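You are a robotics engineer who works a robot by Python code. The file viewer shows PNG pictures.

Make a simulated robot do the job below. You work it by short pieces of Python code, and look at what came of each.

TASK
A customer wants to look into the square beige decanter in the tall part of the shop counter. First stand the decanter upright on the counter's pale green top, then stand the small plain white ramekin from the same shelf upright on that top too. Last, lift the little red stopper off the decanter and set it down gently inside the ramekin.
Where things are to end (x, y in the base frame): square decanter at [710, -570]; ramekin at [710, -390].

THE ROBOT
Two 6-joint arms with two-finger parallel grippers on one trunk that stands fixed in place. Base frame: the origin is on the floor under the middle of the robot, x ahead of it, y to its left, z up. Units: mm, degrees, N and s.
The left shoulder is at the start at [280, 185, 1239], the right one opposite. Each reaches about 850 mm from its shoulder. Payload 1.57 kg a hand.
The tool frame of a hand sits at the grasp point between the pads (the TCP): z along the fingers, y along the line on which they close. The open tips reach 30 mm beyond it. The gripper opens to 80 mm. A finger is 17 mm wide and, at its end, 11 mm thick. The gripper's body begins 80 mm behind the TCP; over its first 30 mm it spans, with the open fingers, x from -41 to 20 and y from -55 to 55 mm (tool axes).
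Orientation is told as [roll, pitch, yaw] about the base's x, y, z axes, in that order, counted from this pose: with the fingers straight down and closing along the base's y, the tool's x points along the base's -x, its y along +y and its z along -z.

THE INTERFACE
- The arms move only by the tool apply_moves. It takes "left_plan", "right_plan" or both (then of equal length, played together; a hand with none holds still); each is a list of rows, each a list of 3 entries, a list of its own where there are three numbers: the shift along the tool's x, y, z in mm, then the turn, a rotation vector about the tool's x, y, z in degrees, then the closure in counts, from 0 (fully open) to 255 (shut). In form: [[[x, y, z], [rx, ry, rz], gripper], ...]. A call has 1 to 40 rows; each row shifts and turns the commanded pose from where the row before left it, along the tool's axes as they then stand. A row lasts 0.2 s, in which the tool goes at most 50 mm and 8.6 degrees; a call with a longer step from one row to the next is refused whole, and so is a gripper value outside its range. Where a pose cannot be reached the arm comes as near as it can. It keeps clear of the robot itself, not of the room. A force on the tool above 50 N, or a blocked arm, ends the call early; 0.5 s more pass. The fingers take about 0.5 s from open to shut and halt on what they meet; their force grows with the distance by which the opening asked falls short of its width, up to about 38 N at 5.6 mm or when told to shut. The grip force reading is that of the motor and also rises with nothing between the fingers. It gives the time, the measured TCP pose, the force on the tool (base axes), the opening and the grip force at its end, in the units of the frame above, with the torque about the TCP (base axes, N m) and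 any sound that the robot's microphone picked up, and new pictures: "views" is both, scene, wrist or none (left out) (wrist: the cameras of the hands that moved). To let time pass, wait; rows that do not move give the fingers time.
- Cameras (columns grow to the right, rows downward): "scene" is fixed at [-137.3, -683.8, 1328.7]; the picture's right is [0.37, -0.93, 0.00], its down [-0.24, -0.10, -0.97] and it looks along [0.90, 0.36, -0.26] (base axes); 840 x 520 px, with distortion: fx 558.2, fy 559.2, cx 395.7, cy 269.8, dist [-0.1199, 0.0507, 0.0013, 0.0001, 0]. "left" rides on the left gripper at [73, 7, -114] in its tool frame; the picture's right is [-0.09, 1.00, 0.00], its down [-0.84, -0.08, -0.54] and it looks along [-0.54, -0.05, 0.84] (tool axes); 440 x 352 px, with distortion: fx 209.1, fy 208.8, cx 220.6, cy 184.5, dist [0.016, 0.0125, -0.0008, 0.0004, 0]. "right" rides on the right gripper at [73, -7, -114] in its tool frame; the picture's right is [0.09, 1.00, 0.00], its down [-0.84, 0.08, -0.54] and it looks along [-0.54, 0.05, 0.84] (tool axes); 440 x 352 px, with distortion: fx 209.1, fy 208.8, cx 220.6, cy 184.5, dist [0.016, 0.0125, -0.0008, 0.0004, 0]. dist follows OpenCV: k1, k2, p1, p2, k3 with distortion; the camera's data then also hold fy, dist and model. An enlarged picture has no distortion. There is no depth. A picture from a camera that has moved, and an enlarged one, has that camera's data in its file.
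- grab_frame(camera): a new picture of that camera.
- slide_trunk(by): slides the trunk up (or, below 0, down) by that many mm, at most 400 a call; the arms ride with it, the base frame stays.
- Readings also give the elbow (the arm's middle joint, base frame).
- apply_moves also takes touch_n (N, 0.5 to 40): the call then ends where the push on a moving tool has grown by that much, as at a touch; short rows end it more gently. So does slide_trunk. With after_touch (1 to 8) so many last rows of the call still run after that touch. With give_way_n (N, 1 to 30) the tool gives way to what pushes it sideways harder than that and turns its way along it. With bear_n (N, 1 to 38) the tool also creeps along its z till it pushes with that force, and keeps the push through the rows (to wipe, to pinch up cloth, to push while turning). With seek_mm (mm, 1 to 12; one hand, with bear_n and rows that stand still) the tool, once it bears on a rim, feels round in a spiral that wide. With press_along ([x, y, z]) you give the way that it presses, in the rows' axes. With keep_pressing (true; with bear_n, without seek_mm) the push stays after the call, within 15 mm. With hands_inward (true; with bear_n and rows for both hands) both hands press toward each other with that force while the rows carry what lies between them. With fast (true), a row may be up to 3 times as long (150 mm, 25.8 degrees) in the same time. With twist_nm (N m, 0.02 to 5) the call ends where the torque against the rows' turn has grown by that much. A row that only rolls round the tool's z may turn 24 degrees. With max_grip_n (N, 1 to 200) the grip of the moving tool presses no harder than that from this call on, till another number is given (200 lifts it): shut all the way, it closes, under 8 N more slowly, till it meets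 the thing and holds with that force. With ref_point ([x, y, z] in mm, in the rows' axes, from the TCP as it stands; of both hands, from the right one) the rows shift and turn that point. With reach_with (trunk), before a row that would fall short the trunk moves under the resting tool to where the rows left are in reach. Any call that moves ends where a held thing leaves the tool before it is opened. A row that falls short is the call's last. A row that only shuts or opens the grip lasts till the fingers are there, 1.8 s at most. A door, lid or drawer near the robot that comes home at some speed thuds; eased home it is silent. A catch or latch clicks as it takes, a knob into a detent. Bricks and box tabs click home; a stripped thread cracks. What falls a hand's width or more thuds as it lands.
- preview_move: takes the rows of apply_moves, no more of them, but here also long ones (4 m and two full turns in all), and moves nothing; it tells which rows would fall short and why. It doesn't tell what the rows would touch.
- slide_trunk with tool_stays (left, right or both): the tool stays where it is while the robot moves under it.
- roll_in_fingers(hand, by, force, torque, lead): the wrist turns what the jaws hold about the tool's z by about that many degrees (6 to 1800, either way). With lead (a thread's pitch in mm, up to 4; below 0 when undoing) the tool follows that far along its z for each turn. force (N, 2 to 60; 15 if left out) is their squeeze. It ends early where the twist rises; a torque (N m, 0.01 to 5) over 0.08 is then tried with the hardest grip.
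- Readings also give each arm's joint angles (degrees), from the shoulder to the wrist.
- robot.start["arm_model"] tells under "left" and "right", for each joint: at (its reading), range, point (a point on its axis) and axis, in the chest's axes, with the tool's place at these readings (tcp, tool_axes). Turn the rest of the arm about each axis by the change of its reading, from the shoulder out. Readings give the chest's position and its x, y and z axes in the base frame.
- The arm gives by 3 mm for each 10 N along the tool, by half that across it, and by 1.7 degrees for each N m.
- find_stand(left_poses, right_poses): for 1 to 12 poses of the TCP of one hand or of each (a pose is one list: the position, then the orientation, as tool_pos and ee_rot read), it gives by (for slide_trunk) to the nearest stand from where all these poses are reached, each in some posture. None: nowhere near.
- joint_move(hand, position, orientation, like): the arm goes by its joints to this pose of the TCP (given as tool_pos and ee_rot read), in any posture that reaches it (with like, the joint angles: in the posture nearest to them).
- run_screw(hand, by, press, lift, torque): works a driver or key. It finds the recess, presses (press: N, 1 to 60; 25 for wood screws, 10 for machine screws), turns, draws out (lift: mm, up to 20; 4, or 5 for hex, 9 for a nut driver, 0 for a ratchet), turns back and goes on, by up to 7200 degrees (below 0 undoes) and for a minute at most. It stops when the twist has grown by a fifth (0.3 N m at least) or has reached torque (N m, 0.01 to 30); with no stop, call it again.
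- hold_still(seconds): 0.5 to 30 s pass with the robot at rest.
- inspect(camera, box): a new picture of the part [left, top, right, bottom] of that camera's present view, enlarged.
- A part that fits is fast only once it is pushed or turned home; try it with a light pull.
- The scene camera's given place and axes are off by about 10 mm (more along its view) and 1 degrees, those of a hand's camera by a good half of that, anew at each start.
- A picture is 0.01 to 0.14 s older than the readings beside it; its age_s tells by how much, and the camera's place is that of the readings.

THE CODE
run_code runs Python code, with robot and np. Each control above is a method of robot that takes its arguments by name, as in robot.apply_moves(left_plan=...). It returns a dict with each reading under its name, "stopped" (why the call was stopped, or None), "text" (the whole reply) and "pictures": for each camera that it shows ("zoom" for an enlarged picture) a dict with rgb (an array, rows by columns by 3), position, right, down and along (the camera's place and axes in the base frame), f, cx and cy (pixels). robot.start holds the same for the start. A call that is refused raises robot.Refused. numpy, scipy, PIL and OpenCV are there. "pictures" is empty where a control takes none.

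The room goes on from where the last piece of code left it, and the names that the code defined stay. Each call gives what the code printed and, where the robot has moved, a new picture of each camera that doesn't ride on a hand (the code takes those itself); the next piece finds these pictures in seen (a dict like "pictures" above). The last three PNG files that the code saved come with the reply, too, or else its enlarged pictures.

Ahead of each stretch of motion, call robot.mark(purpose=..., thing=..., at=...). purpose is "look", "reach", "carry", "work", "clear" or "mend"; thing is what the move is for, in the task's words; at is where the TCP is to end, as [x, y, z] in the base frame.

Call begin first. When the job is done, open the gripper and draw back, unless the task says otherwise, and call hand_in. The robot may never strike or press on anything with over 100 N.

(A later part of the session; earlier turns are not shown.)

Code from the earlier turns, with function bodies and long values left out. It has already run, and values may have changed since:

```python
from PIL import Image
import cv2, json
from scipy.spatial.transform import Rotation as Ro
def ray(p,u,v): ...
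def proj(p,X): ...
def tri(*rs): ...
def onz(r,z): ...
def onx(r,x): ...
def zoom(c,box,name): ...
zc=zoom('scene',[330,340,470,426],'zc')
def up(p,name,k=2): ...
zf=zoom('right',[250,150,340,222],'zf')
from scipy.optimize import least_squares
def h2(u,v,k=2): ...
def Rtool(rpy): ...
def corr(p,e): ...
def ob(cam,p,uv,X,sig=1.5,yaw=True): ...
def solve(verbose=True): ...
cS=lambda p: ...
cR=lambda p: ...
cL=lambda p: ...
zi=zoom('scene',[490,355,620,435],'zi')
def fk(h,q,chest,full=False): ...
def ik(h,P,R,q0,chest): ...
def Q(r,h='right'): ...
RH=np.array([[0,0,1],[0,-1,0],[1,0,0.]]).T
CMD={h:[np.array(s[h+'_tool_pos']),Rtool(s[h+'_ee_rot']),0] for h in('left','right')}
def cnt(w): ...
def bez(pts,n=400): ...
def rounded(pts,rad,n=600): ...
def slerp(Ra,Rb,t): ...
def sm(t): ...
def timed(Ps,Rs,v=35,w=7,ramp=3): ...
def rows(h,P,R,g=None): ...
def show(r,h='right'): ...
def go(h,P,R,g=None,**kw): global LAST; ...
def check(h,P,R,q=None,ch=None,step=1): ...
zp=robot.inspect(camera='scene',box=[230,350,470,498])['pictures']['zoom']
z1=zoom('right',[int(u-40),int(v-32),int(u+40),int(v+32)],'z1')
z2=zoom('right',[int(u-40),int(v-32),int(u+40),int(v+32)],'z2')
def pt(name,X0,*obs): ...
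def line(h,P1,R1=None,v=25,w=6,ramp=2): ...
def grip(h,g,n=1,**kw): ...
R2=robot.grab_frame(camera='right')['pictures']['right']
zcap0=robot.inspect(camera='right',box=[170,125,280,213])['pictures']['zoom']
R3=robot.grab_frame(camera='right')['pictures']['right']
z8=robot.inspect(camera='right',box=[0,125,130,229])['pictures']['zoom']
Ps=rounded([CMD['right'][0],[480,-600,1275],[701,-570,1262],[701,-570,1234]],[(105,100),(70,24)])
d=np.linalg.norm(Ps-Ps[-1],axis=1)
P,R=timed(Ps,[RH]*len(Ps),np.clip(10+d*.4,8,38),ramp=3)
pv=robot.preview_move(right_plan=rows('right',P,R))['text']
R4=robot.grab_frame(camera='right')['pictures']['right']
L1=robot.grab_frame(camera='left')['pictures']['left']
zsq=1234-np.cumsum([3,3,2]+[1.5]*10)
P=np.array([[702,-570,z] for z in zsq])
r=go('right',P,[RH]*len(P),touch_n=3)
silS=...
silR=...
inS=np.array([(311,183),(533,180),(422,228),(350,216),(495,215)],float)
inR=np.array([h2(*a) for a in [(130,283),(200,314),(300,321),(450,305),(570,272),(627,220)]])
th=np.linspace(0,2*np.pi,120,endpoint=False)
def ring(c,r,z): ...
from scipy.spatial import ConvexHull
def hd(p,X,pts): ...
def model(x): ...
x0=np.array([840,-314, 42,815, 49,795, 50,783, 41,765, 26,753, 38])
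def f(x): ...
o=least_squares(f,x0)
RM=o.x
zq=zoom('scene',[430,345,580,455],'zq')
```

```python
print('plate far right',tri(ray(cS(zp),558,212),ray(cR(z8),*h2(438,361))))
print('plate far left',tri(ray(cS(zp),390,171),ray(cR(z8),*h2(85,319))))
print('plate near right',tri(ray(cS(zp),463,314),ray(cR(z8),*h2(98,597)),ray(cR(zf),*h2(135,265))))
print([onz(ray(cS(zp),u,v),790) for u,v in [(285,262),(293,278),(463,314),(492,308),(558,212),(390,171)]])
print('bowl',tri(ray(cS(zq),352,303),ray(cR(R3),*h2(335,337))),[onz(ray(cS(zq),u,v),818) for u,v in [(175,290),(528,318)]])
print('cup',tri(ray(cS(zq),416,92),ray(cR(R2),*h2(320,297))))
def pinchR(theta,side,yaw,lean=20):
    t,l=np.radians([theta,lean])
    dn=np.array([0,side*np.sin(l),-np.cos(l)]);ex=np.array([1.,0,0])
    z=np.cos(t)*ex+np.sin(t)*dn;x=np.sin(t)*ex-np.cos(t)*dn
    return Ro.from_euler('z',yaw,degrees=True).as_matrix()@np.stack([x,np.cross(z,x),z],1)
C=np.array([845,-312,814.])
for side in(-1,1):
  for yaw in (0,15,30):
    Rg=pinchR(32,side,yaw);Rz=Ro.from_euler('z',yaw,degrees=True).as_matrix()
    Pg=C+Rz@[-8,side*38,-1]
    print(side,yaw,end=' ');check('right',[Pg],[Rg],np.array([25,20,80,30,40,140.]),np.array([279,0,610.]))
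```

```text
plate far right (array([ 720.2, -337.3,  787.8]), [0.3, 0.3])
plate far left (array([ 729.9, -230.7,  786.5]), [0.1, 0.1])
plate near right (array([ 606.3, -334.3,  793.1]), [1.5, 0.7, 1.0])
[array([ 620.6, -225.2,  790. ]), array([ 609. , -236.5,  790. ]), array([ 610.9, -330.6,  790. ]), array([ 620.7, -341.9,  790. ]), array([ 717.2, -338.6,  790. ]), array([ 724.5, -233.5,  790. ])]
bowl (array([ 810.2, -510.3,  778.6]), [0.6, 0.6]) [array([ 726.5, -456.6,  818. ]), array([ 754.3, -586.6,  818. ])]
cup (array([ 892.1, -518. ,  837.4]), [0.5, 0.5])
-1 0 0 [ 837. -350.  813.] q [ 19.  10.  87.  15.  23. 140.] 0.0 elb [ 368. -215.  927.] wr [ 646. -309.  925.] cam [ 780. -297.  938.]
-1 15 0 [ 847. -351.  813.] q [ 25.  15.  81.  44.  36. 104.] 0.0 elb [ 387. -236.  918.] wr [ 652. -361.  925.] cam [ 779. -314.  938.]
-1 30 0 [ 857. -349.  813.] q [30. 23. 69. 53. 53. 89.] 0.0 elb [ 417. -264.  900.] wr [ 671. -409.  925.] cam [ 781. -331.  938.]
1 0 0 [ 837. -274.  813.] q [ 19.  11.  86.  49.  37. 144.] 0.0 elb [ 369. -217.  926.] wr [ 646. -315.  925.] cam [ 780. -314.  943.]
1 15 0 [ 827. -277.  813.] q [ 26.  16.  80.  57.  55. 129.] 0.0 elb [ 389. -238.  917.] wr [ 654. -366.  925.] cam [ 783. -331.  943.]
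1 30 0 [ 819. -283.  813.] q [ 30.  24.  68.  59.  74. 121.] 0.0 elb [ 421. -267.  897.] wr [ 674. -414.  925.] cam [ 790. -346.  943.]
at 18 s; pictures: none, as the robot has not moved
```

```python
YAW=15
Rg=pinchR(30,-1,YAW);Rz=Ro.from_euler('z',YAW,degrees=True).as_matrix()
Rc=Ro.from_rotvec(-np.radians(8)*Rz[:,1]).as_matrix()@Rg
print(Rg[:,2],Rc[:,2])
Ps=bez([CMD['right'][0],[600,-570,1224],[520,-570,1224],[480,-440,1215]])
d=np.r_[0,np.cumsum(np.linalg.norm(np.diff(Ps,axis=0),axis=1))]
Rs=slerp(RH,Rc,sm((d-60)/(d[-1]-60)))
P,R=timed(Ps,Rs,np.clip(12+d*.4,12,30),7,ramp=2)
n=len(P)
check('right',P,R,step=3)
PLs=CMD['left'][0]+np.outer(sm(np.arange(1,n+1)/n),np.array([460,43,1311.3])-CMD['left'][0]);RLs=[CMD['left'][1]]*n
pv=robot.preview_move(right_plan=rows('right',P,R),left_plan=rows('left',PLs,RLs))['text'];print(pv)
if 'every row is in reach' in pv:
    robot.mark(purpose='clear',thing='square beige decanter',at=[480,-440,1215])
    r=grip('right',cnt(44))
    if r['right_grip_width']>40:
        r=robot.apply_moves(right_plan=rows('right',P,R),left_plan=rows('left',PLs,RLs));LAST=r;show(r);show(r,'left')
        if not r['stopped']:
            CMD['right'][:2]=[P[-1],R[-1]];CMD['left'][0]=PLs[-1]
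    R5=robot.grab_frame(camera='right')['pictures']['right'];up(R5,'R5')
    L2=robot.grab_frame(camera='left')['pictures']['left'];up(L2,'L2')
```

```text
[ 0.88077697  0.05896082 -0.46984631] [ 0.93579791  0.07370364 -0.34474636]
0 [ 699. -570. 1222.] q [ 63.  43. 106. 113.  77.  28.] 0.0 elb [ 393. -409. 1454.] wr [ 474. -570. 1222.] cam [ 579. -563. 1307.]
3 [ 641. -569. 1223.] q [ 70.  41. 112. 108.  81.  26.] 0.0 elb [ 360. -412. 1465.] wr [ 416. -569. 1223.] cam [ 521. -562. 1308.]
6 [ 560. -550. 1222.] q [ 81.  34. 119.  93.  81.  20.] 0.0 elb [ 312. -397. 1491.] wr [ 336. -559. 1247.] cam [ 449. -537. 1319.]
9 [ 501. -492. 1219.] q [ 89.  23. 130.  80.  76.  10.] 0.0 elb [ 283. -345. 1528.] wr [ 287. -508. 1284.] cam [ 407. -466. 1329.]
12 [ 480. -440. 1215.] q [ 92.  16. 141.  76.  74.   3.] 0.0 elb [ 275. -308. 1546.] wr [ 269. -457. 1293.] cam [ 391. -410. 1328.]
every row is in reach
stopped: None {'tool_pos': [700.7, -570.2, 1222.3], 'ee_rot': [158.9, 89.8, -20.9], 'ft_force': [0.2, 0.3, -1.0], 'mean force': [0.02, 0.17, -0.86], 'torque': [-0.02, -0.01, 0.02], 'grip_width': 43.8, 'grip_force': 0.0, 'joint angles': [63.1, 43.5, 0.0, 105.3, 113.3, 76.7, 28.3], 'elbow': [395.4, -407.7, 1453.8]} [279.0, 0.1, 1239.0] 18.4 {}
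stopped: None {'tool_pos': [479.0, -440.8, 1215.7], 'ee_rot': [44.4, 61.4, -127.2], 'ft_force': [-0.4, 1.0, -0.6], 'torque': [-0.02, -0.06, -0.01], 'grip_width': 43.8, 'grip_force': 0.1, 'joint angles': [92.5, 15.8, 0.0, 140.7, 75.4, 74.5, 3.4], 'elbow': [271.9, -309.2, 1548.2]} [279.0, 0.2, 1238.9] 21.5 {}
stopped: None {'tool_pos': [460.4, 41.2, 1311.0], 'ee_rot': [0.0, 0.1, 0.0], 'ft_force': [0.0, -0.9, 0.4], 'torque': [-0.02, 0.02, -0.01], 'grip_width': 80.2, 'grip_force': 0.0, 'joint angles': [-38.5, -17.1, 0.0, 119.5, 0.0, 77.6, 38.5], 'elbow': [229.2, 224.5, 1563.2]} [279.0, 0.2, 1238.9] 21.5 {}
at 22 s; pictures: scene, R5.png, L2.png
```

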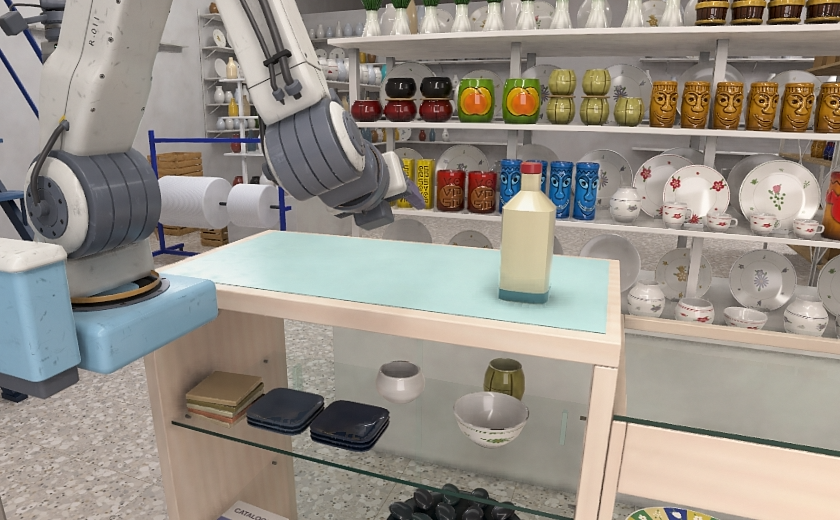

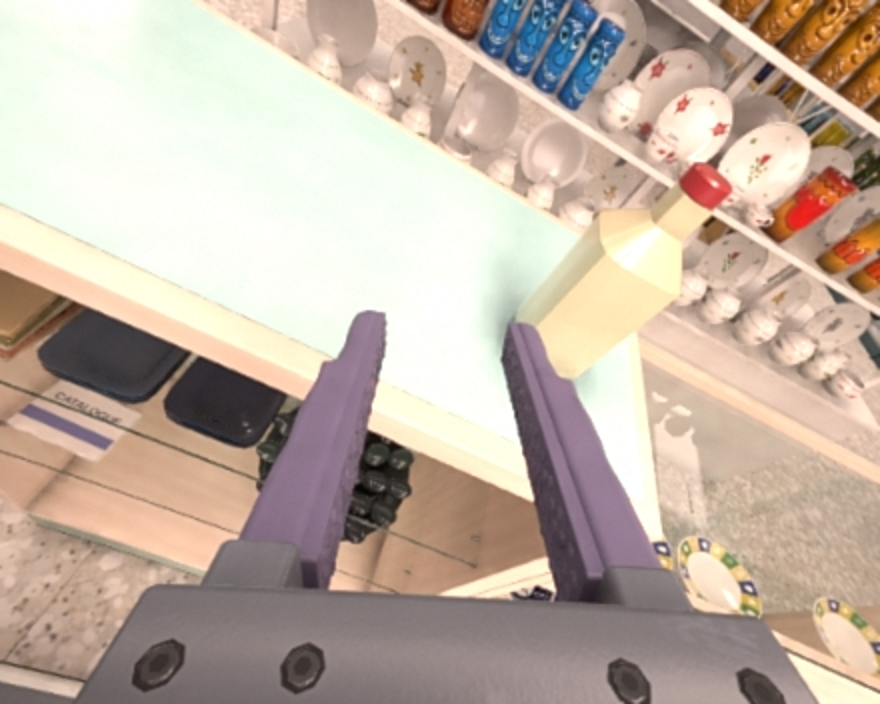

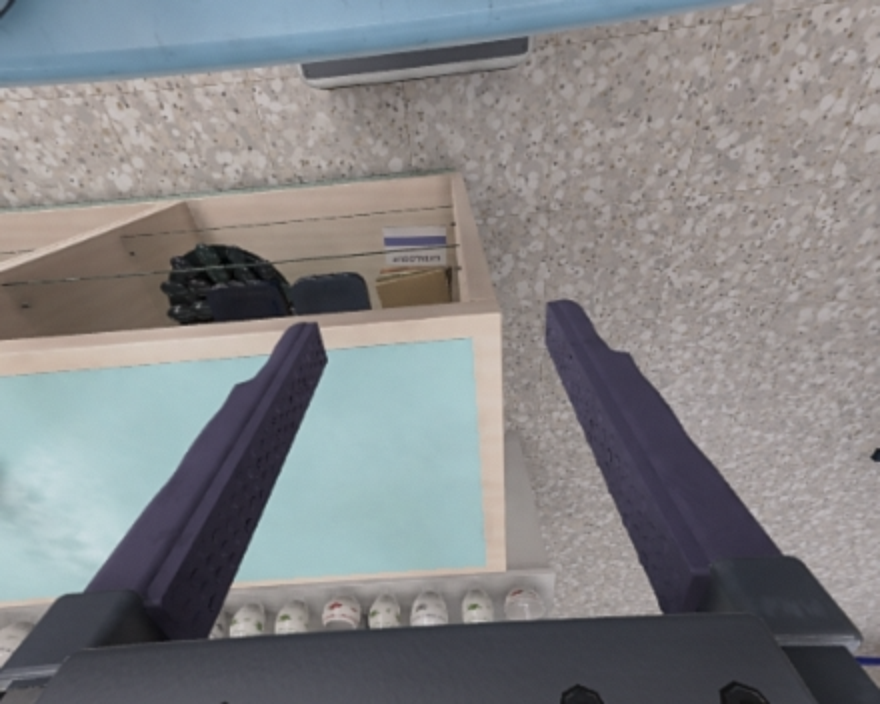

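```python
zD=robot.inspect(camera='scene',box=[460,145,600,231])['pictures']['zoom']
zD2=robot.inspect(camera='right',box=[310,65,390,129])['pictures']['zoom']
Pg=C+Rz@[-8.2,-36.2,1.8];Ppre=Pg+Rz@[-55,0,38];print(Pg,Ppre)
t=np.linspace(0,1,9)[:,None]
check('right',np.array([480,-440,860.])*(1-t)+Ppre*t,[Rc]*9,np.array([92,-10,100,80,80,60.]),np.array([279,0,620.]))
check('right',[Pg],[Rg],np.array([25,20,80,30,40,100.]),np.array([279,0,620.]))
robot.mark(purpose='reach',thing='small plain white ramekin',at=Pg.round().tolist())
r=robot.slide_trunk(by=-355);LAST=r;show(r);show(r,'left')
R6=robot.grab_frame(camera='right')['pictures']['right'];up(R6,'R6')
```

```text
[ 846.44865766 -349.08883108  815.8       ] [ 793.32273721 -363.32387856  853.8       ]
0 [ 480. -440.  860.] q [ 92. -10. 109.  69.  93.  58.] 0.0 elb [ 280. -163.  950.] wr [ 269. -457.  938.] cam [ 391. -410.  973.]
1 [ 519. -430.  859.] q [ 84. -11. 111.  70.  85.  61.] 0.0 elb [ 276. -156.  949.] wr [ 309. -447.  937.] cam [ 430. -400.  973.]
2 [ 558. -421.  858.] q [ 75. -12. 111.  71.  77.  63.] 0.0 elb [ 271. -154.  949.] wr [ 348. -437.  936.] cam [ 469. -391.  972.]
3 [ 597. -411.  858.] q [ 66. -11. 111.  72.  68.  66.] 0.0 elb [ 268. -160.  950.] wr [ 387. -428.  935.] cam [ 509. -381.  971.]
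4 [ 637. -402.  857.] q [ 58.  -9. 109.  72.  61.  69.] 0.0 elb [ 270. -170.  950.] wr [ 426. -418.  934.] cam [ 548. -371.  970.]
5 [ 676. -392.  856.] q [ 50.  -6. 107.  72.  53.  71.] 0.0 elb [ 278. -183.  951.] wr [ 465. -409.  934.] cam [ 587. -362.  970.]
6 [ 715. -382.  855.] q [ 44.  -3. 103.  72.  47.  73.] 0.0 elb [ 292. -197.  950.] wr [ 504. -399.  933.] cam [ 626. -352.  969.]
7 [ 754. -373.  855.] q [38.  1. 99. 71. 42. 76.] 0.0 elb [ 312. -210.  948.] wr [ 544. -389.  932.] cam [ 665. -343.  968.]
8 [ 793. -363.  854.] q [33.  6. 94. 69. 37. 80.] 0.0 elb [ 336. -221.  944.] wr [ 583. -380.  931.] cam [ 704. -333.  967.]
0 [ 846. -349.  816.] q [26. 14. 84. 51. 34. 97.] 0.0 elb [ 384. -235.  930.] wr [ 648. -362.  922.] cam [ 774. -314.  939.]
stopped: None {'tool_pos': [479.7, -441.1, 861.6], 'ee_rot': [44.4, 61.5, -127.3], 'ft_force': [0.6, 0.1, 0.1], 'torque': [-0.02, 0.02, -0.01], 'grip_width': 43.8, 'grip_force': 0.0, 'joint angles': [92.4, 15.8, 0.0, 140.5, 75.5, 74.5, 3.6], 'elbow': [274.7, -311.6, 1189.7]} [280.7, -0.2, 884.6] 26.4 {}
stopped: None {'tool_pos': [461.0, 40.9, 956.9], 'ee_rot': [0.0, 0.1, 0.0], 'ft_force': [-0.4, -0.6, 0.6], 'torque': [0.02, 0.01, 0.0], 'grip_width': 80.2, 'grip_force': 0.0, 'joint angles': [-38.4, -17.1, 0.0, 119.3, 0.0, 77.7, 38.4], 'elbow': [230.8, 221.7, 1207.5]} [280.7, -0.2, 884.6] 26.4 {}
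at 26 s; pictures: scene, R6.png
```

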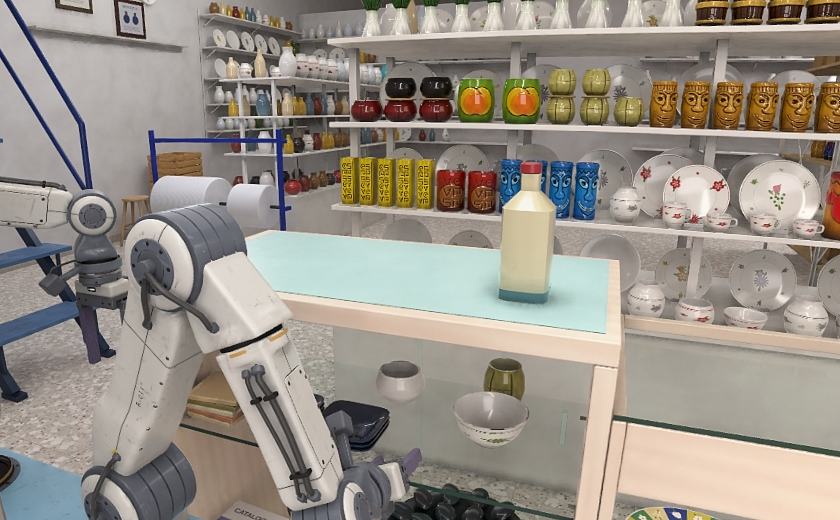

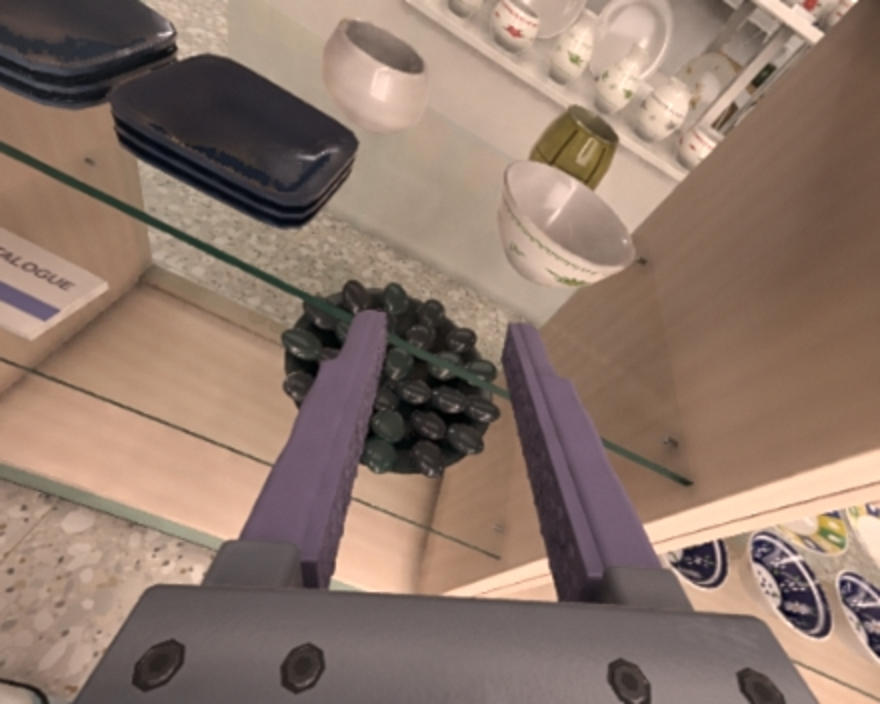

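```python
z10=robot.inspect(camera='right',box=[145,0,235,72])['pictures']['zoom']
print('bowl',tri(ray(cS(zq),352,303),ray(cR(R6),*h2(568,214))),'ram',tri(ray(cS(zc),422,176),ray(cR(z2),*h2(380,241)),ray(cR(R6),*h2(384,45))))
r=robot.slide_trunk(by=-275,tool_stays='right');LAST=r;show(r);show(r,'left');print(r['text'][-400:])
z11=zoom('scene',[100,300,456,520],'z11')
```

```text
bowl (array([ 757.6, -519.4,  808.7]), [0.1, 0.1]) ram (array([ 844.1, -310.9,  814.8]), [1.5, 0.6, 1.8])
stopped: None {'tool_pos': [479.5, -440.8, 861.7], 'ee_rot': [44.6, 61.1, -127.0], 'ft_force': [0.4, -0.3, -0.2], 'torque': [0.02, -0.03, -0.01], 'grip_width': 43.8, 'grip_force': 0.1, 'joint angles': [92.4, -9.9, 0.0, 106.9, 69.2, 93.9, 59.9], 'elbow': [282.1, -164.4, 940.1]} [280.6, 0.2, 609.7] 31.0 {}
stopped: None {'tool_pos': [459.6, 42.6, 682.1], 'ee_rot': [0.0, 0.1, 0.0], 'ft_force': [0.0, -0.3, -0.2], 'torque': [-0.02, -0.01, -0.01], 'grip_width': 80.2, 'grip_force': 0.1, 'joint angles': [-38.5, -17.1, 0.0, 119.3, 0.0, 77.8, 38.4], 'elbow': [231.1, 222.8, 935.9]} [280.6, 0.2, 609.7] 31.0 {}
right_ee_rot: [44.6, 61.1, -127.0]
right_ft_force: [0.4, -0.3, -0.2]
right_torque: [0.02, -0.03, -0.01]
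right_grip_width: 43.8
right_grip_force: 0.1
right_joint angles: [92.4, -9.9, 0.0, 106.9, 69.2, 93.9, 59.9]
right_elbow: [282.1, -164.4, 940.1]
trunk travel left (down, up): [-204.0, 786.0]
chest position: [280.6, 0.2, 609.7]
chest axes: [[1.0, 0.0, -0.0001], [0.0, 1.0, 0.0], [0.0001, 0.0, 1.0]]
at 31 s; pictures: scene, z11.png
```

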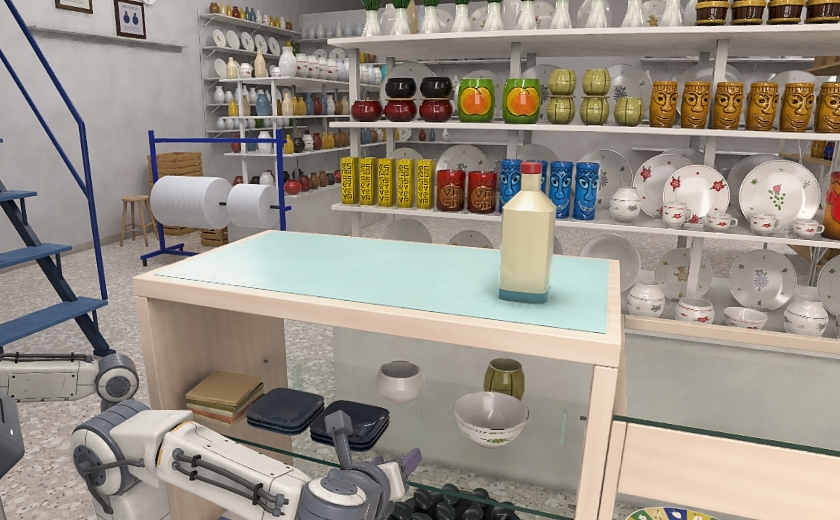

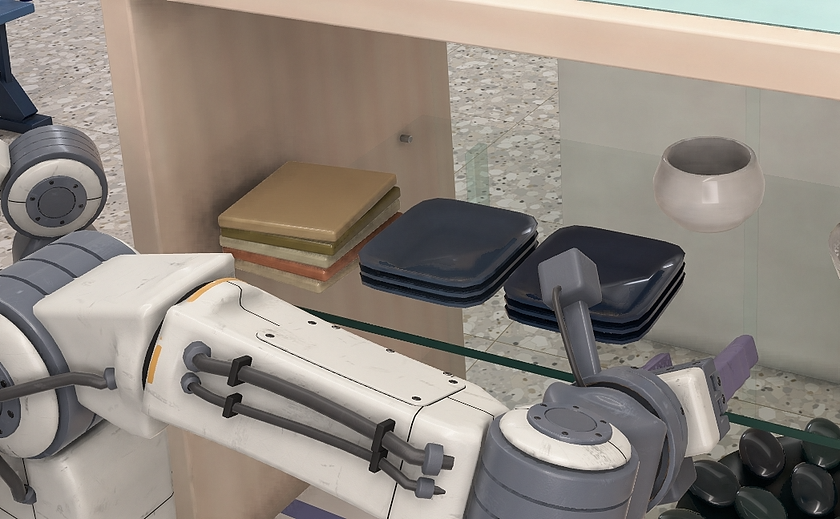

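```python
CMD['right'][0]=np.array([480,-440.5,861.2])
robot.mark(purpose='reach',thing='small plain white ramekin',at=Pg.round().tolist())
P,R=line('right',Ppre,Rc,v=30,ramp=3)
pv=robot.preview_move(right_plan=rows('right',P,R))['text'];print(pv)
if 'every row is in reach' in pv:
    r=go('right',P,R,cnt(38))
def err(h='right'):
    return (np.array(LAST[h+'_tool_pos'])-CMD[h][0]).round(1),np.degrees(Ro.from_matrix(Rtool(LAST[h+'_ee_rot'])@CMD[h][1].T).as_rotvec()).round(2)
print(err())
R7=robot.grab_frame(camera='right')['pictures']['right'];up(R7,'R7')
u,v=proj(cR(R7),[845,-312,800])[0]
z12=zoom('right',[int(u-75),int(v-60),int(u+75),int(v+60)],'z12');up(z12,'z12')
z13=zoom('scene',[240,320,540,505],'z13')
```

```text
every row is in reach
stopped: None {'tool_pos': [790.9, -362.8, 852.0], 'ee_rot': [44.6, 61.4, -127.1], 'ft_force': [-0.3, -0.6, 0.1], 'torque': [0.01, 0.0, 0.03], 'grip_width': 38.0, 'grip_force': 0.0, 'joint angles': [32.9, 5.1, 0.0, 92.6, 67.4, 38.4, 82.3], 'elbow': [334.0, -221.0, 934.5]} [280.6, 0.2, 609.7] 34.1 {}
(array([-2.4,  0.5, -1.8]), array([ 0.21, -0.22,  0.01]))
at 34 s; pictures: scene, R7.png, z12.png, z13.png
```

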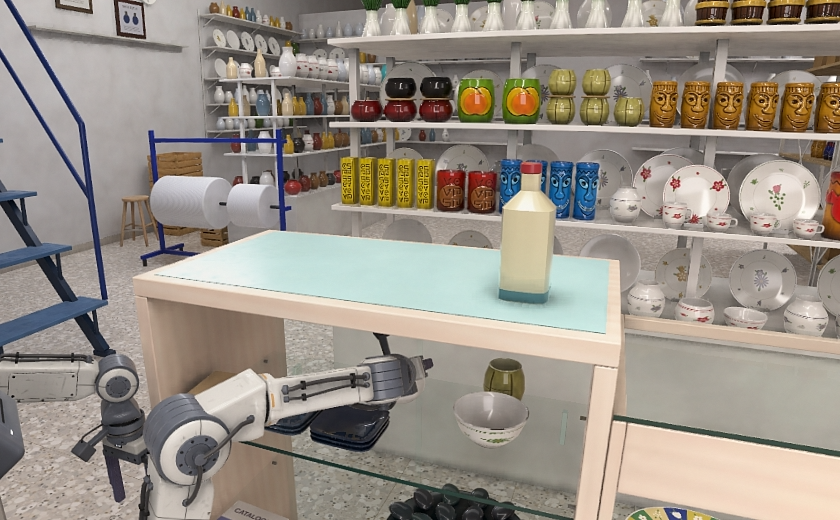

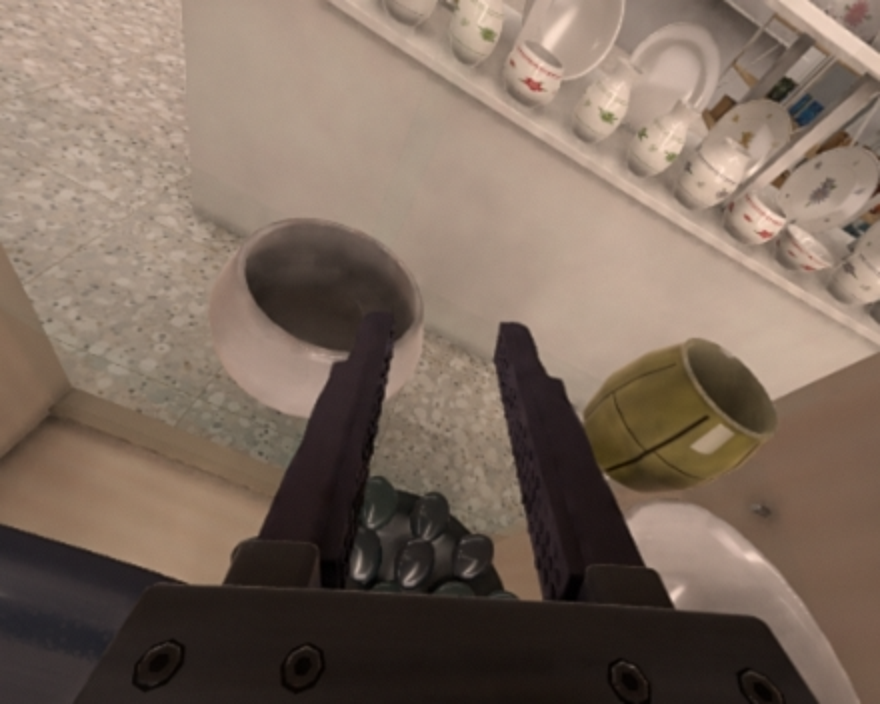

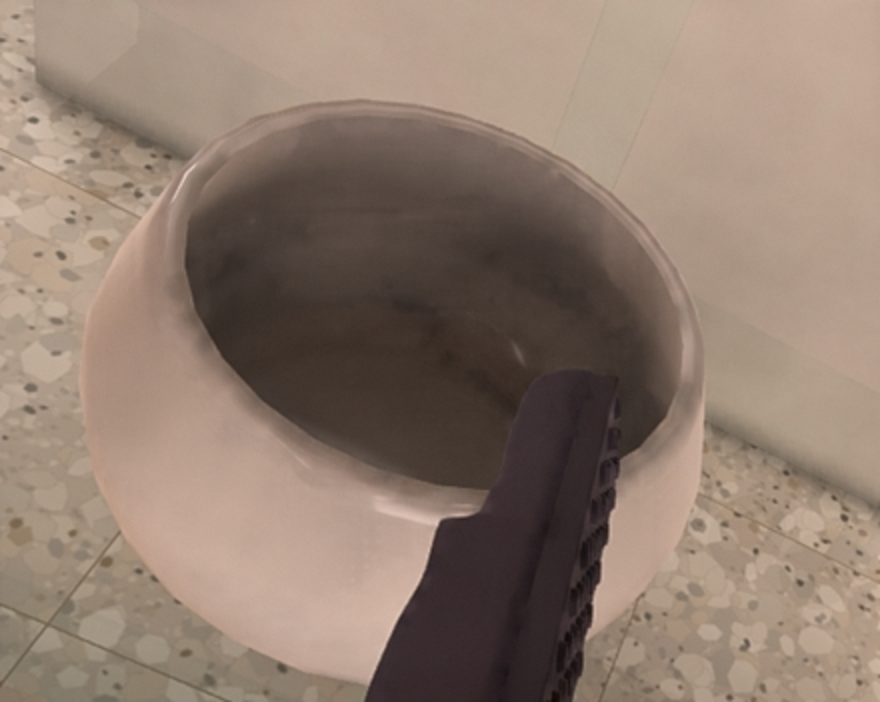

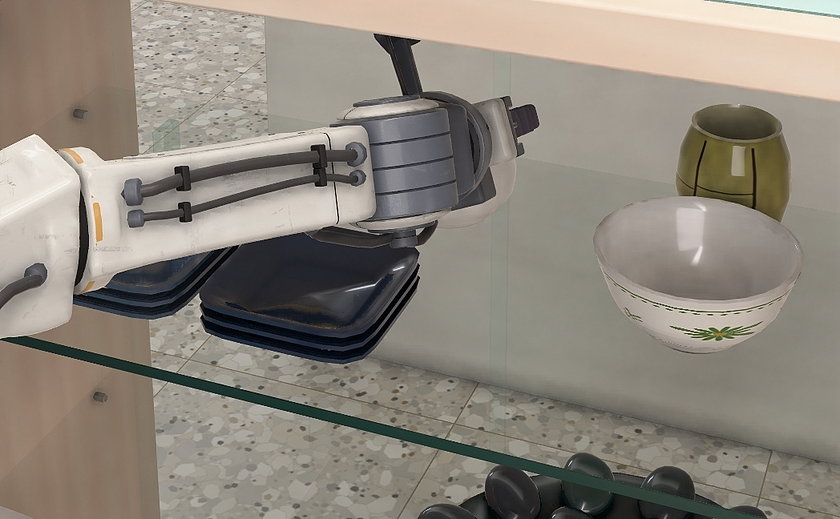

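```python
sil3=np.array([h2(*a) for a in [(360,99),(290,106),(230,130),(190,162),(150,210),(105,275),(85,325),(80,390),(93,470),(122,535),(180,602),(260,656),(330,677),(600,632),(660,573),(692,510),(705,430),(704,350),(685,285),(640,217),(560,155),(450,112)]])
in3=np.array([h2(*a) for a in [(187,240),(192,300),(225,362),(280,414),(350,456),(420,480),(480,489),(640,443),(672,405),(683,355)]])
def f2(x,w):
    return np.r_[w*hd(cS(zc),model(x),silS),w*hd(cR(z2),model(x),silR),w*hd(cS(zc),ring(x,x[12],x[3]+.5),inS),w*hd(cR(z2),ring(x,x[12],x[3]+.5),inR),hd(cR(z12),model(x),sil3),hd(cR(z12),ring(x,x[12],x[3]),in3),(x-RM)/5,(x[11]-753)]
for w in (1,.4):
    o=least_squares(f2,RM,args=(w,));print(o.x.round(1),np.abs(o.fun).max().round(1),o.fun.std().round(2))
RM2=o.x
```

```text
[ 846.8 -310.7   42.3  812.7   51.5  788.3   50.1  772.2   47.1  769.3
   32.3  752.6   38.7] 3.2 1.13
[ 846.7 -310.5   42.4  812.5   51.6  788.    50.5  774.9   49.9  772.
   32.5  752.7   38.5] 1.4 0.6
at 34 s; pictures: none, as the robot has not moved
```

```python
C=np.array([846.7,-310.6,813.0]);Pg=C+Rz@[-8.2,-36.4,2.2];print(Pg)
robot.mark(purpose='reach',thing='small plain white ramekin',at=Pg.round().tolist())
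Pc=Pg+[1.3,-.2,.9]
Ps=bez([CMD['right'][0],Pc+Rz@[-20,4,19],Pc]);t=np.linspace(0,1,len(Ps))
P,R=timed(Ps,slerp(Rc,Rg,np.minimum(1,t/.7)),6,3,ramp=1)
g=np.interp(np.arange(1,len(P)+1),[0,3],[cnt(38),cnt(25)])
r=go('right',P,R,g,touch_n=3);print(err())
R8=robot.grab_frame(camera='right')['pictures']['right']
z14=zoom('right',[100,90,280,234],'z14');up(z14,'z14')
im=cv2.imread('z14.png')
for u,v in proj(cR(z14),ring(C,38.5,812.7))[::3]: cv2.circle(im,(int(2*u+.5),int(2*v+.5)),1,(0,255,0),-1)
cv2.imwrite('z14.png',im)
```

```text
[ 848.20042147 -347.88201625  815.2       ]
stopped: stopped in row 11 (right hand): the force on the tool changed by as much as was asked; the commanded pose now lies on the row's line, as far along as the tool got {'tool_pos': [831.2, -351.6, 829.7], 'ee_rot': [36.9, 54.9, -133.6], 'ft_force': [-0.9, 0.3, 0.0], 'torque': [-0.01, -0.03, -0.03], 'grip_width': 24.5, 'grip_force': 0.0, 'joint angles': [27.2, 11.7, 0.0, 83.4, 49.6, 37.0, 98.5], 'elbow': [370.9, -231.5, 925.2]} [280.6, 0.2, 609.7] 37.0 {}
(array([0., 0., 0.]), array([0., 0., 0.]))
at 37 s; pictures: scene, z14.png
```

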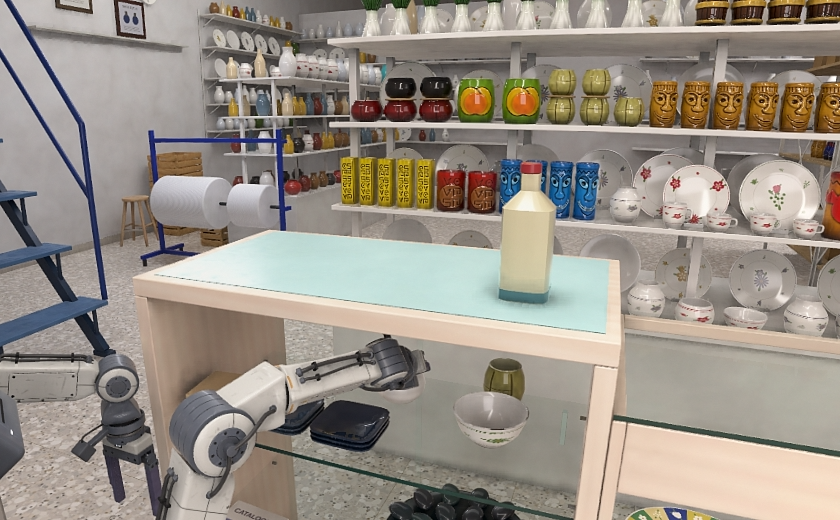

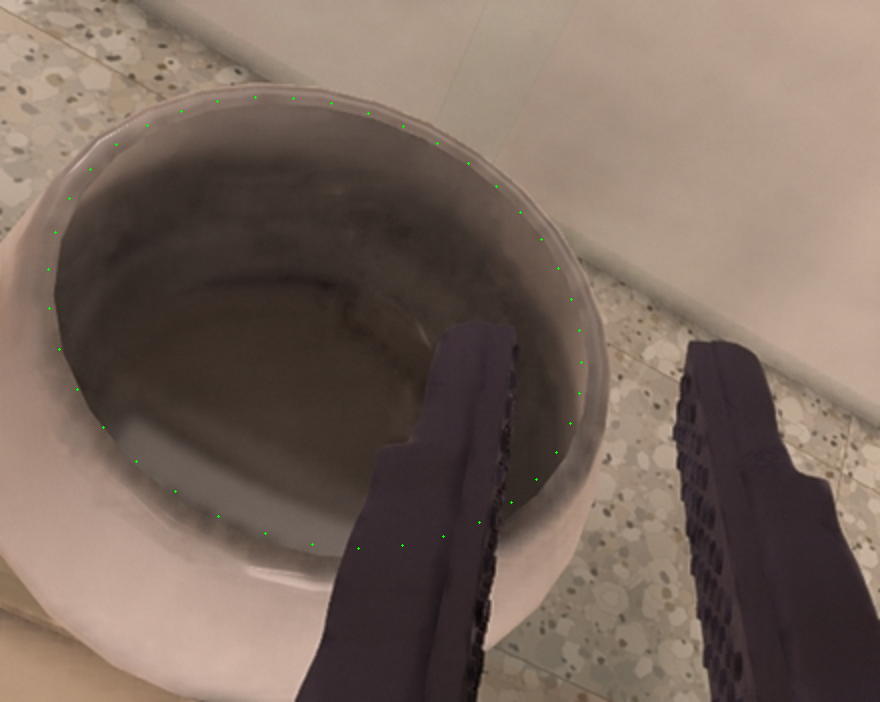

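```python
print(len(P),P[8:].round(1))
Pm=np.array(LAST['right_tool_pos']);Rm=Rtool(LAST['right_ee_rot'])
in4=np.array([h2(*a) for a in [(61,238),(55,300),(70,365),(105,432),(160,484),(220,519),(280,544),(340,556),(505,526),(550,483),(578,430)]])
sil4=np.array([h2(*a) for a in [(255,82),(190,91),(128,115),(70,160),(10,232),(0,555),(45,620),(110,668),(180,699),(490,646),(542,596),(575,538),(600,465),(609,385),(598,310),(560,232),(490,160),(400,110),(320,87)]])
def f4(c):
    x=RM2.copy();x[:2]=c[:2];x[[3,5,7,9,11]]+=c[2]
    return np.r_[hd(cR(z14),model(x),sil4),hd(cR(z14),ring(x,x[12],x[3]),in4)]
o=least_squares(f4,[846.7,-310.6,0]);print(o.x.round(1),o.fun.std())
C4=np.array([o.x[0],o.x[1],813+o.x[2]])
def fingers(Pm,Rm,w):
    out=[]
    for sg in(-1,1):
        X=np.array([[x,sg*(w/2+y),z] for x in np.linspace(-8.5,8.5,9) for y in np.linspace(0,12,7) for z in np.linspace(-50,30,81)])
        out.append(Pm+X@Rm.T)
    return out
prof=np.stack([np.linspace(40.4,49.6,50),np.linspace(-1,-25,50)],1)
def clr(Pm,Rm,w,C):
    o=[]
    for X in fingers(Pm,Rm,w):
        rz=np.stack([np.hypot(*(X-C)[:,:2].T),(X-C)[:,2]],1);o.append(round(np.linalg.norm(rz[:,None]-prof,axis=2).min()-2,1))
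    return o
print('now',clr(Pm,Rm,24.5,C4),'goal',clr(Pg,Rg,24.5,C4),clr(Pg,Rg,11,C4))
print([clr(p,r_,24.5,C4) for p,r_ in zip(P[6:],R[6:])])
z15=zoom('scene',[290,300,490,424],'z15');up(R8,'R8')
```

```text
13 [[ 833.9 -350.4  828.9]
 [ 838.5 -349.5  825.5]
 [ 843.  -348.8  821.8]
 [ 847.4 -348.3  818.1]
 [ 849.5 -348.1  816.1]]
[ 845.6 -311.8    1. ] 1.2187774262135846
now [3.5, 10.7] goal [-0.0, 6.3] [-0.4, -0.5]
[[5.2, 13.1], [5.0, 11.2], [4.6, 9.9], [4.1, 9.0], [3.2, 8.1], [2.0, 7.4], [1.3, 7.1]]
at 37 s; pictures: z15.png, R8.png
```

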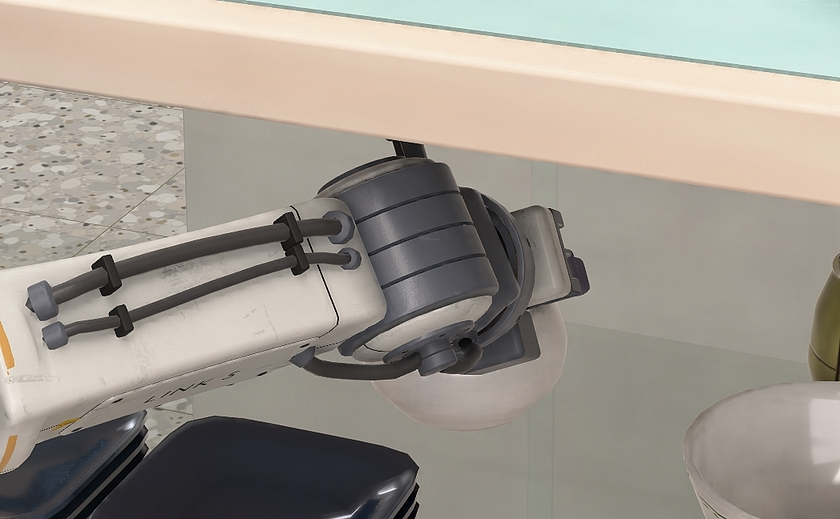

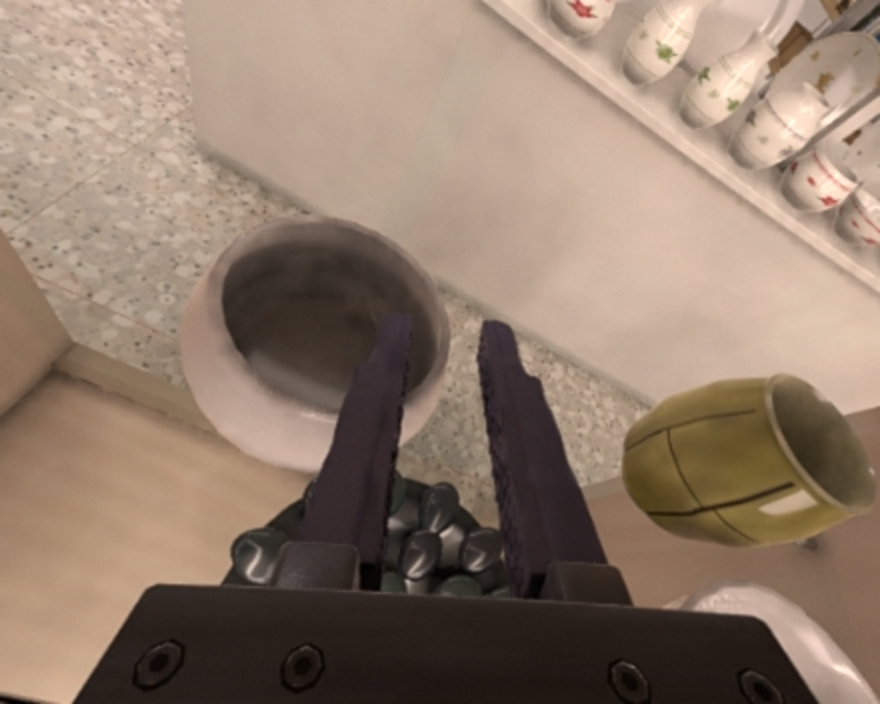

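```python
zc2=robot.inspect(camera='scene',box=[330,340,470,426])['pictures']['zoom']
im=zc2['rgb'].copy()
for u,v in silS: cv2.circle(im,(int(u),int(v)),1,(0,255,0),-1)
Image.fromarray(im).save('zc2.png')
z16=robot.inspect(camera='right',box=[140,145,240,225])['pictures']['zoom']
im=(255*(z16['rgb']/255.)**.6).astype(np.uint8);Image.fromarray(im).resize((880,702),Image.BICUBIC).save('z16.png')
print(LAST['text'])
```

```text
time_s: 37.0
left_tool_pos: [459.6, 42.7, 681.6]
left_ee_rot: [0.0, 0.1, 0.0]
left_ft_force: [-0.7, -0.5, -1.1]
left_torque: [0.01, 0.0, -0.03]
left_grip_width: 80.2
left_grip_force: 0.1
left_joint angles: [-38.4, -17.1, 0.0, 119.4, 0.0, 77.7, 38.4]
left_elbow: [231.1, 222.8, 935.9]
right_tool_pos: [831.2, -351.6, 829.7]
right_ee_rot: [36.9, 54.9, -133.6]
right_ft_force: [-0.9, 0.3, 0.0]
right_torque: [-0.01, -0.03, -0.03]
right_grip_width: 24.5
right_grip_force: 0.0
right_joint angles: [27.2, 11.7, 0.0, 83.4, 49.6, 37.0, 98.5]
right_elbow: [370.9, -231.5, 925.2]
right joints allow a turn about the tool's z of: [70.0, -270.0]
trunk travel left (down, up): [-205.0, 785.0]
chest position: [280.6, 0.2, 609.7]
chest axes: [[1.0, 0.0, -0.0001], [0.0, 1.0, 0.0], [0.0001, 0.0, 1.0]]
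stopped in row 11 (right hand): the force on the tool changed by as much as was asked; the commanded pose now lies on the row's line, as far along as the tool got
at 37 s; pictures: zc2.png, z16.png
```

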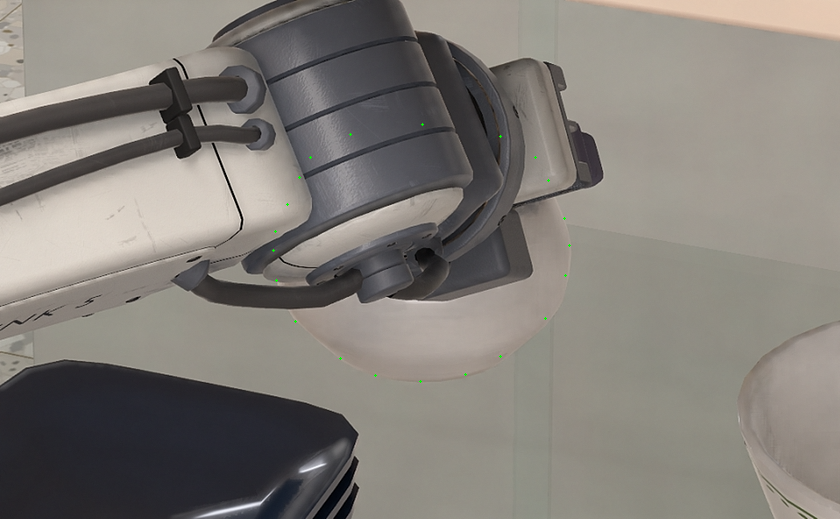

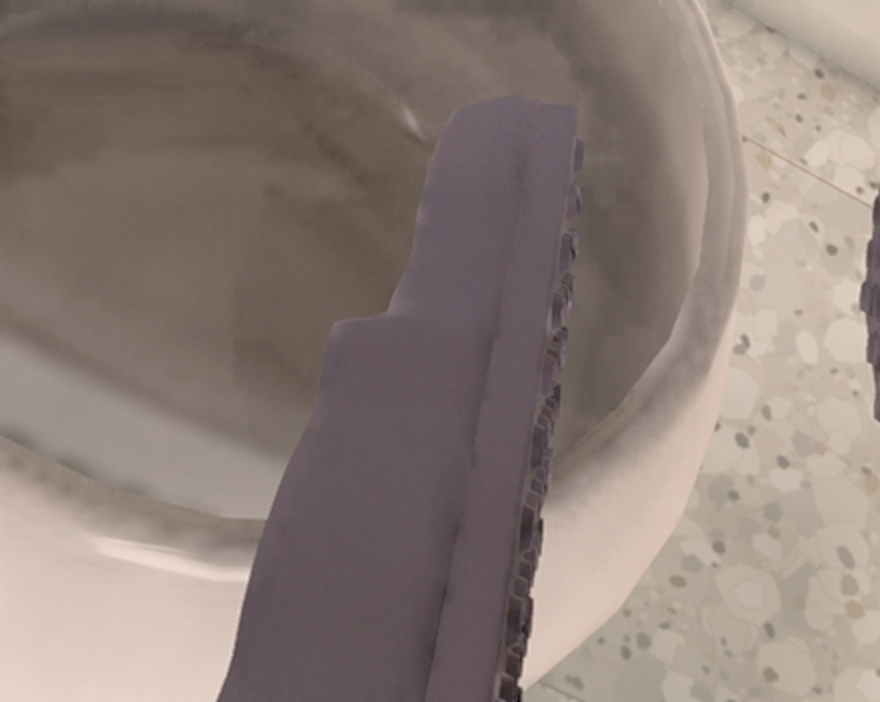

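```python
FX=np.array([[x,y,z] for x in np.linspace(-8.5,8.5,9) for y in (0,3,6,9,11,13,15.5) for z in np.linspace(-40,30,71) if (y<=11 or z<=-3) and (abs(x)>8 or y in(0,11,15.5) or z==30)])
prof=np.stack([np.linspace(40.4,49.6,25),np.linspace(-1,-25,25)],1)
def clr2(Pm,Rm,w,C):
    o=[]
    for sg in(-1,1):
        X=Pm+(FX*[1,sg,1]+[0,sg*w/2,0])@Rm.T-C
        rz=np.stack([np.hypot(*X[:,:2].T),X[:,2]],1);d=np.linalg.norm(rz[:,None]-prof,axis=2).min(1)-2
        if sg<0:
            a=X@Rz[:,0];o+=[round(d[a<0].min(),1),round(d[a>0].min(),1) if (a>0).any() else None];k=FX[d.argmin()]
        else:o+=[round(d.min(),1)]
    return o,k
C5=np.array([846,-311.4,813.7])
print('now',clr2(Pm,Rm,24.5,C5),(Pm-C5)@Rz)
for thh,ln in((30,20),(35,20),(35,17)):
  Rr=pinchR(thh,-1,YAW,ln)
  for off in ([-8,-37,2],[-5,-38,2],[-5,-38,4],[-3,-38,2],[-3,-38,0],[-6,-38,6]):
    p=C5+Rz@off;print(thh,ln,off,clr2(p,Rr,20,C5)[0],'wrist z',(p-225*Rr[:,2])[2].round())
```

```text
now ([3.2, 9.4, 11.1], array([-8.5, 15.5, -9. ])) [-24.70022784 -34.99969635  16.        ]
30 20 [-8, -37, 2] [-0.4, 3.4, 5.7] wrist z 921.0
30 20 [-5, -38, 2] [0.9, 1.0, 6.6] wrist z 921.0
30 20 [-5, -38, 4] [2.3, 0.3, 7.3] wrist z 923.0
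30 20 [-3, -38, 2] [1.9, -0.2, 6.6] wrist z 921.0
30 20 [-3, -38, 0] [0.3, 0.5, 5.9] wrist z 919.0
30 20 [-6, -38, 6] [3.1, 0.1, 8.0] wrist z 925.0
35 20 [-8, -37, 2] [1.4, 4.0, 5.6] wrist z 937.0
35 20 [-5, -38, 2] [2.5, 1.6, 6.6] wrist z 937.0
35 20 [-5, -38, 4] [3.6, 0.9, 7.3] wrist z 939.0
35 20 [-3, -38, 2] [3.5, 0.5, 6.6] wrist z 937.0
35 20 [-3, -38, 0] [2.3, 1.2, 5.9] wrist z 935.0
35 20 [-6, -38, 6] [4.1, 0.8, 8.0] wrist z 941.0
35 17 [-8, -37, 2] [1.8, 4.5, 4.7] wrist z 939.0
35 17 [-5, -38, 2] [2.8, 2.0, 5.8] wrist z 939.0
35 17 [-5, -38, 4] [4.0, 1.3, 6.5] wrist z 941.0
35 17 [-3, -38, 2] [3.8, 0.9, 5.9] wrist z 939.0
35 17 [-3, -38, 0] [2.6, 1.6, 5.2] wrist z 937.0
35 17 [-6, -38, 6] [4.5, 1.2, 7.2] wrist z 943.0
at 37 s; pictures: none, as the robot has not moved
```

```python
Rg=pinchR(35,-1,YAW,19);Pg=C5+Rz@[-4,-38.5,2.5];print(Pg)
robot.mark(purpose='reach',thing='small plain white ramekin',at=Pg.round().tolist())
Ps=bez([CMD['right'][0],C5+Rz@[-10,-39.5,13],Pg]);t=np.linspace(0,1,len(Ps))
P,R=timed(Ps,slerp(CMD['right'][1],Rg,t),4,2,ramp=1)
print([(p-225*r_[:,2])[2].round() for p,r_ in zip(P,R)])
r=go('right',P,R,[cnt(20)]*len(P),touch_n=4);print(err())
Pm=np.array(LAST['right_tool_pos']);Rm=Rtool(LAST['right_ee_rot']);print(clr2(Pm,Rm,20,C5),(Pm-C5)@Rz)
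def rimshot(name,Cc,box=[80,110,260,254]):
    z=robot.inspect(camera='right',box=box)['pictures']['zoom']
    im=cv2.resize((255*(z['rgb']/255.)**.7).astype(np.uint8),None,fx=2,fy=2,interpolation=cv2.INTER_CUBIC)
    if Cc is not None:
        for u,v in proj(cR(z),ring(Cc,38.5,Cc[2]))[::3]: cv2.circle(im,(int(2*u+.5),int(2*v+.5)),1,(0,255,0),-1)
    Image.fromarray(im).save(name+'.png');return z
z17=rimshot('z17',C5)
```

```text
[ 852.10082993 -349.62342049  816.2       ]
[934.0, 935.0, 937.0, 937.0, 938.0, 938.0, 938.0, 938.0]
stopped: None {'tool_pos': [852.1, -348.5, 817.2], 'ee_rot': [30.4, 50.2, -140.5], 'ft_force': [0.1, 1.0, 0.6], 'torque': [0.01, -0.02, -0.02], 'grip_width': 19.5, 'grip_force': 0.4, 'joint angles': [24.0, 16.7, 0.0, 75.0, 34.8, 40.2, 114.0], 'elbow': [395.9, -237.3, 913.2]} [280.6, 0.2, 609.7] 39.0 {}
(array([-0. ,  1.1,  1. ]), array([-0.08,  0.67,  0.01]))
([4.6, 1.2, 6.3], array([ 8.5,  0. , 30. ])) [ -3.71003903 -37.41464433   3.5       ]
at 39 s; pictures: scene, z17.png
```

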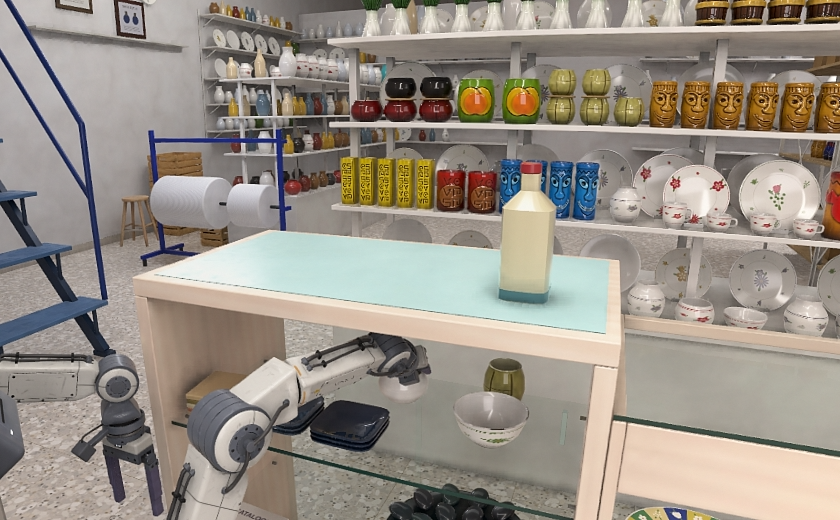

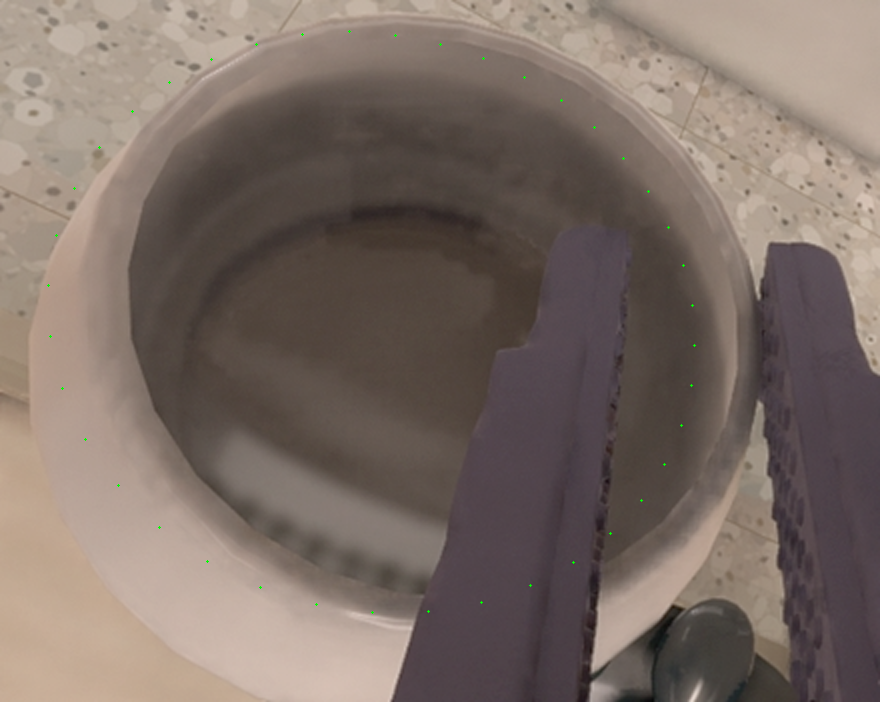

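```python
def ramX(X,c):
    return (X-[RM2[0],RM2[1],753])@Ro.from_rotvec(np.radians([c[3],c[4],0])).as_matrix().T+c[:3]
def fitram(p,sil,inn,c0):
    sil=np.array([h2(*a) for a in sil]);inn=np.array([h2(*a) for a in inn])
    o=least_squares(lambda c:np.r_[hd(cR(p),ramX(model(RM2),c),sil),hd(cR(p),ramX(ring(RM2,RM2[12],RM2[3]),c),inn)],c0)
    print('ramekin base,tilt',o.x.round(1),'rms',o.fun.std().round(2));return o.x
c_a=fitram(z14,(sil4+.5)*2-.5,(in4+.5)*2-.5,[846,-311,753,0,0])
c_b=fitram(z17,[(400,15),(320,25),(260,44),(200,72),(150,116),(98,175),(58,240),(38,300),(29,380),(38,460),(70,540),(125,612),(190,664),(265,699),(594,675),(670,607),(720,530),(750,440),(759,330),(748,255),(720,190),(675,130),(610,77),(530,35),(460,19)],[(129,275),(133,345),(155,412),(195,472),(250,527),(320,568),(400,591),(605,566),(660,528),(702,472),(727,410),(737,345),(145,205)],[846,-311,753,0,0])
zc2=robot.inspect(camera='scene',box=[330,340,470,426])['pictures']['zoom']
im=zc2['rgb'].copy()
for u,v in silS: cv2.circle(im,(int(u),int(v)),1,(0,255,0),-1)
Image.fromarray(im).save('zc2.png')
```

```text
ramekin base,tilt [ 845.2 -311.   754.     1.     0.3] rms 0.94
ramekin base,tilt [ 850.7 -317.5  753.3    0.1   -0.4] rms 1.06
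at 39 s; pictures: zc2.png
```

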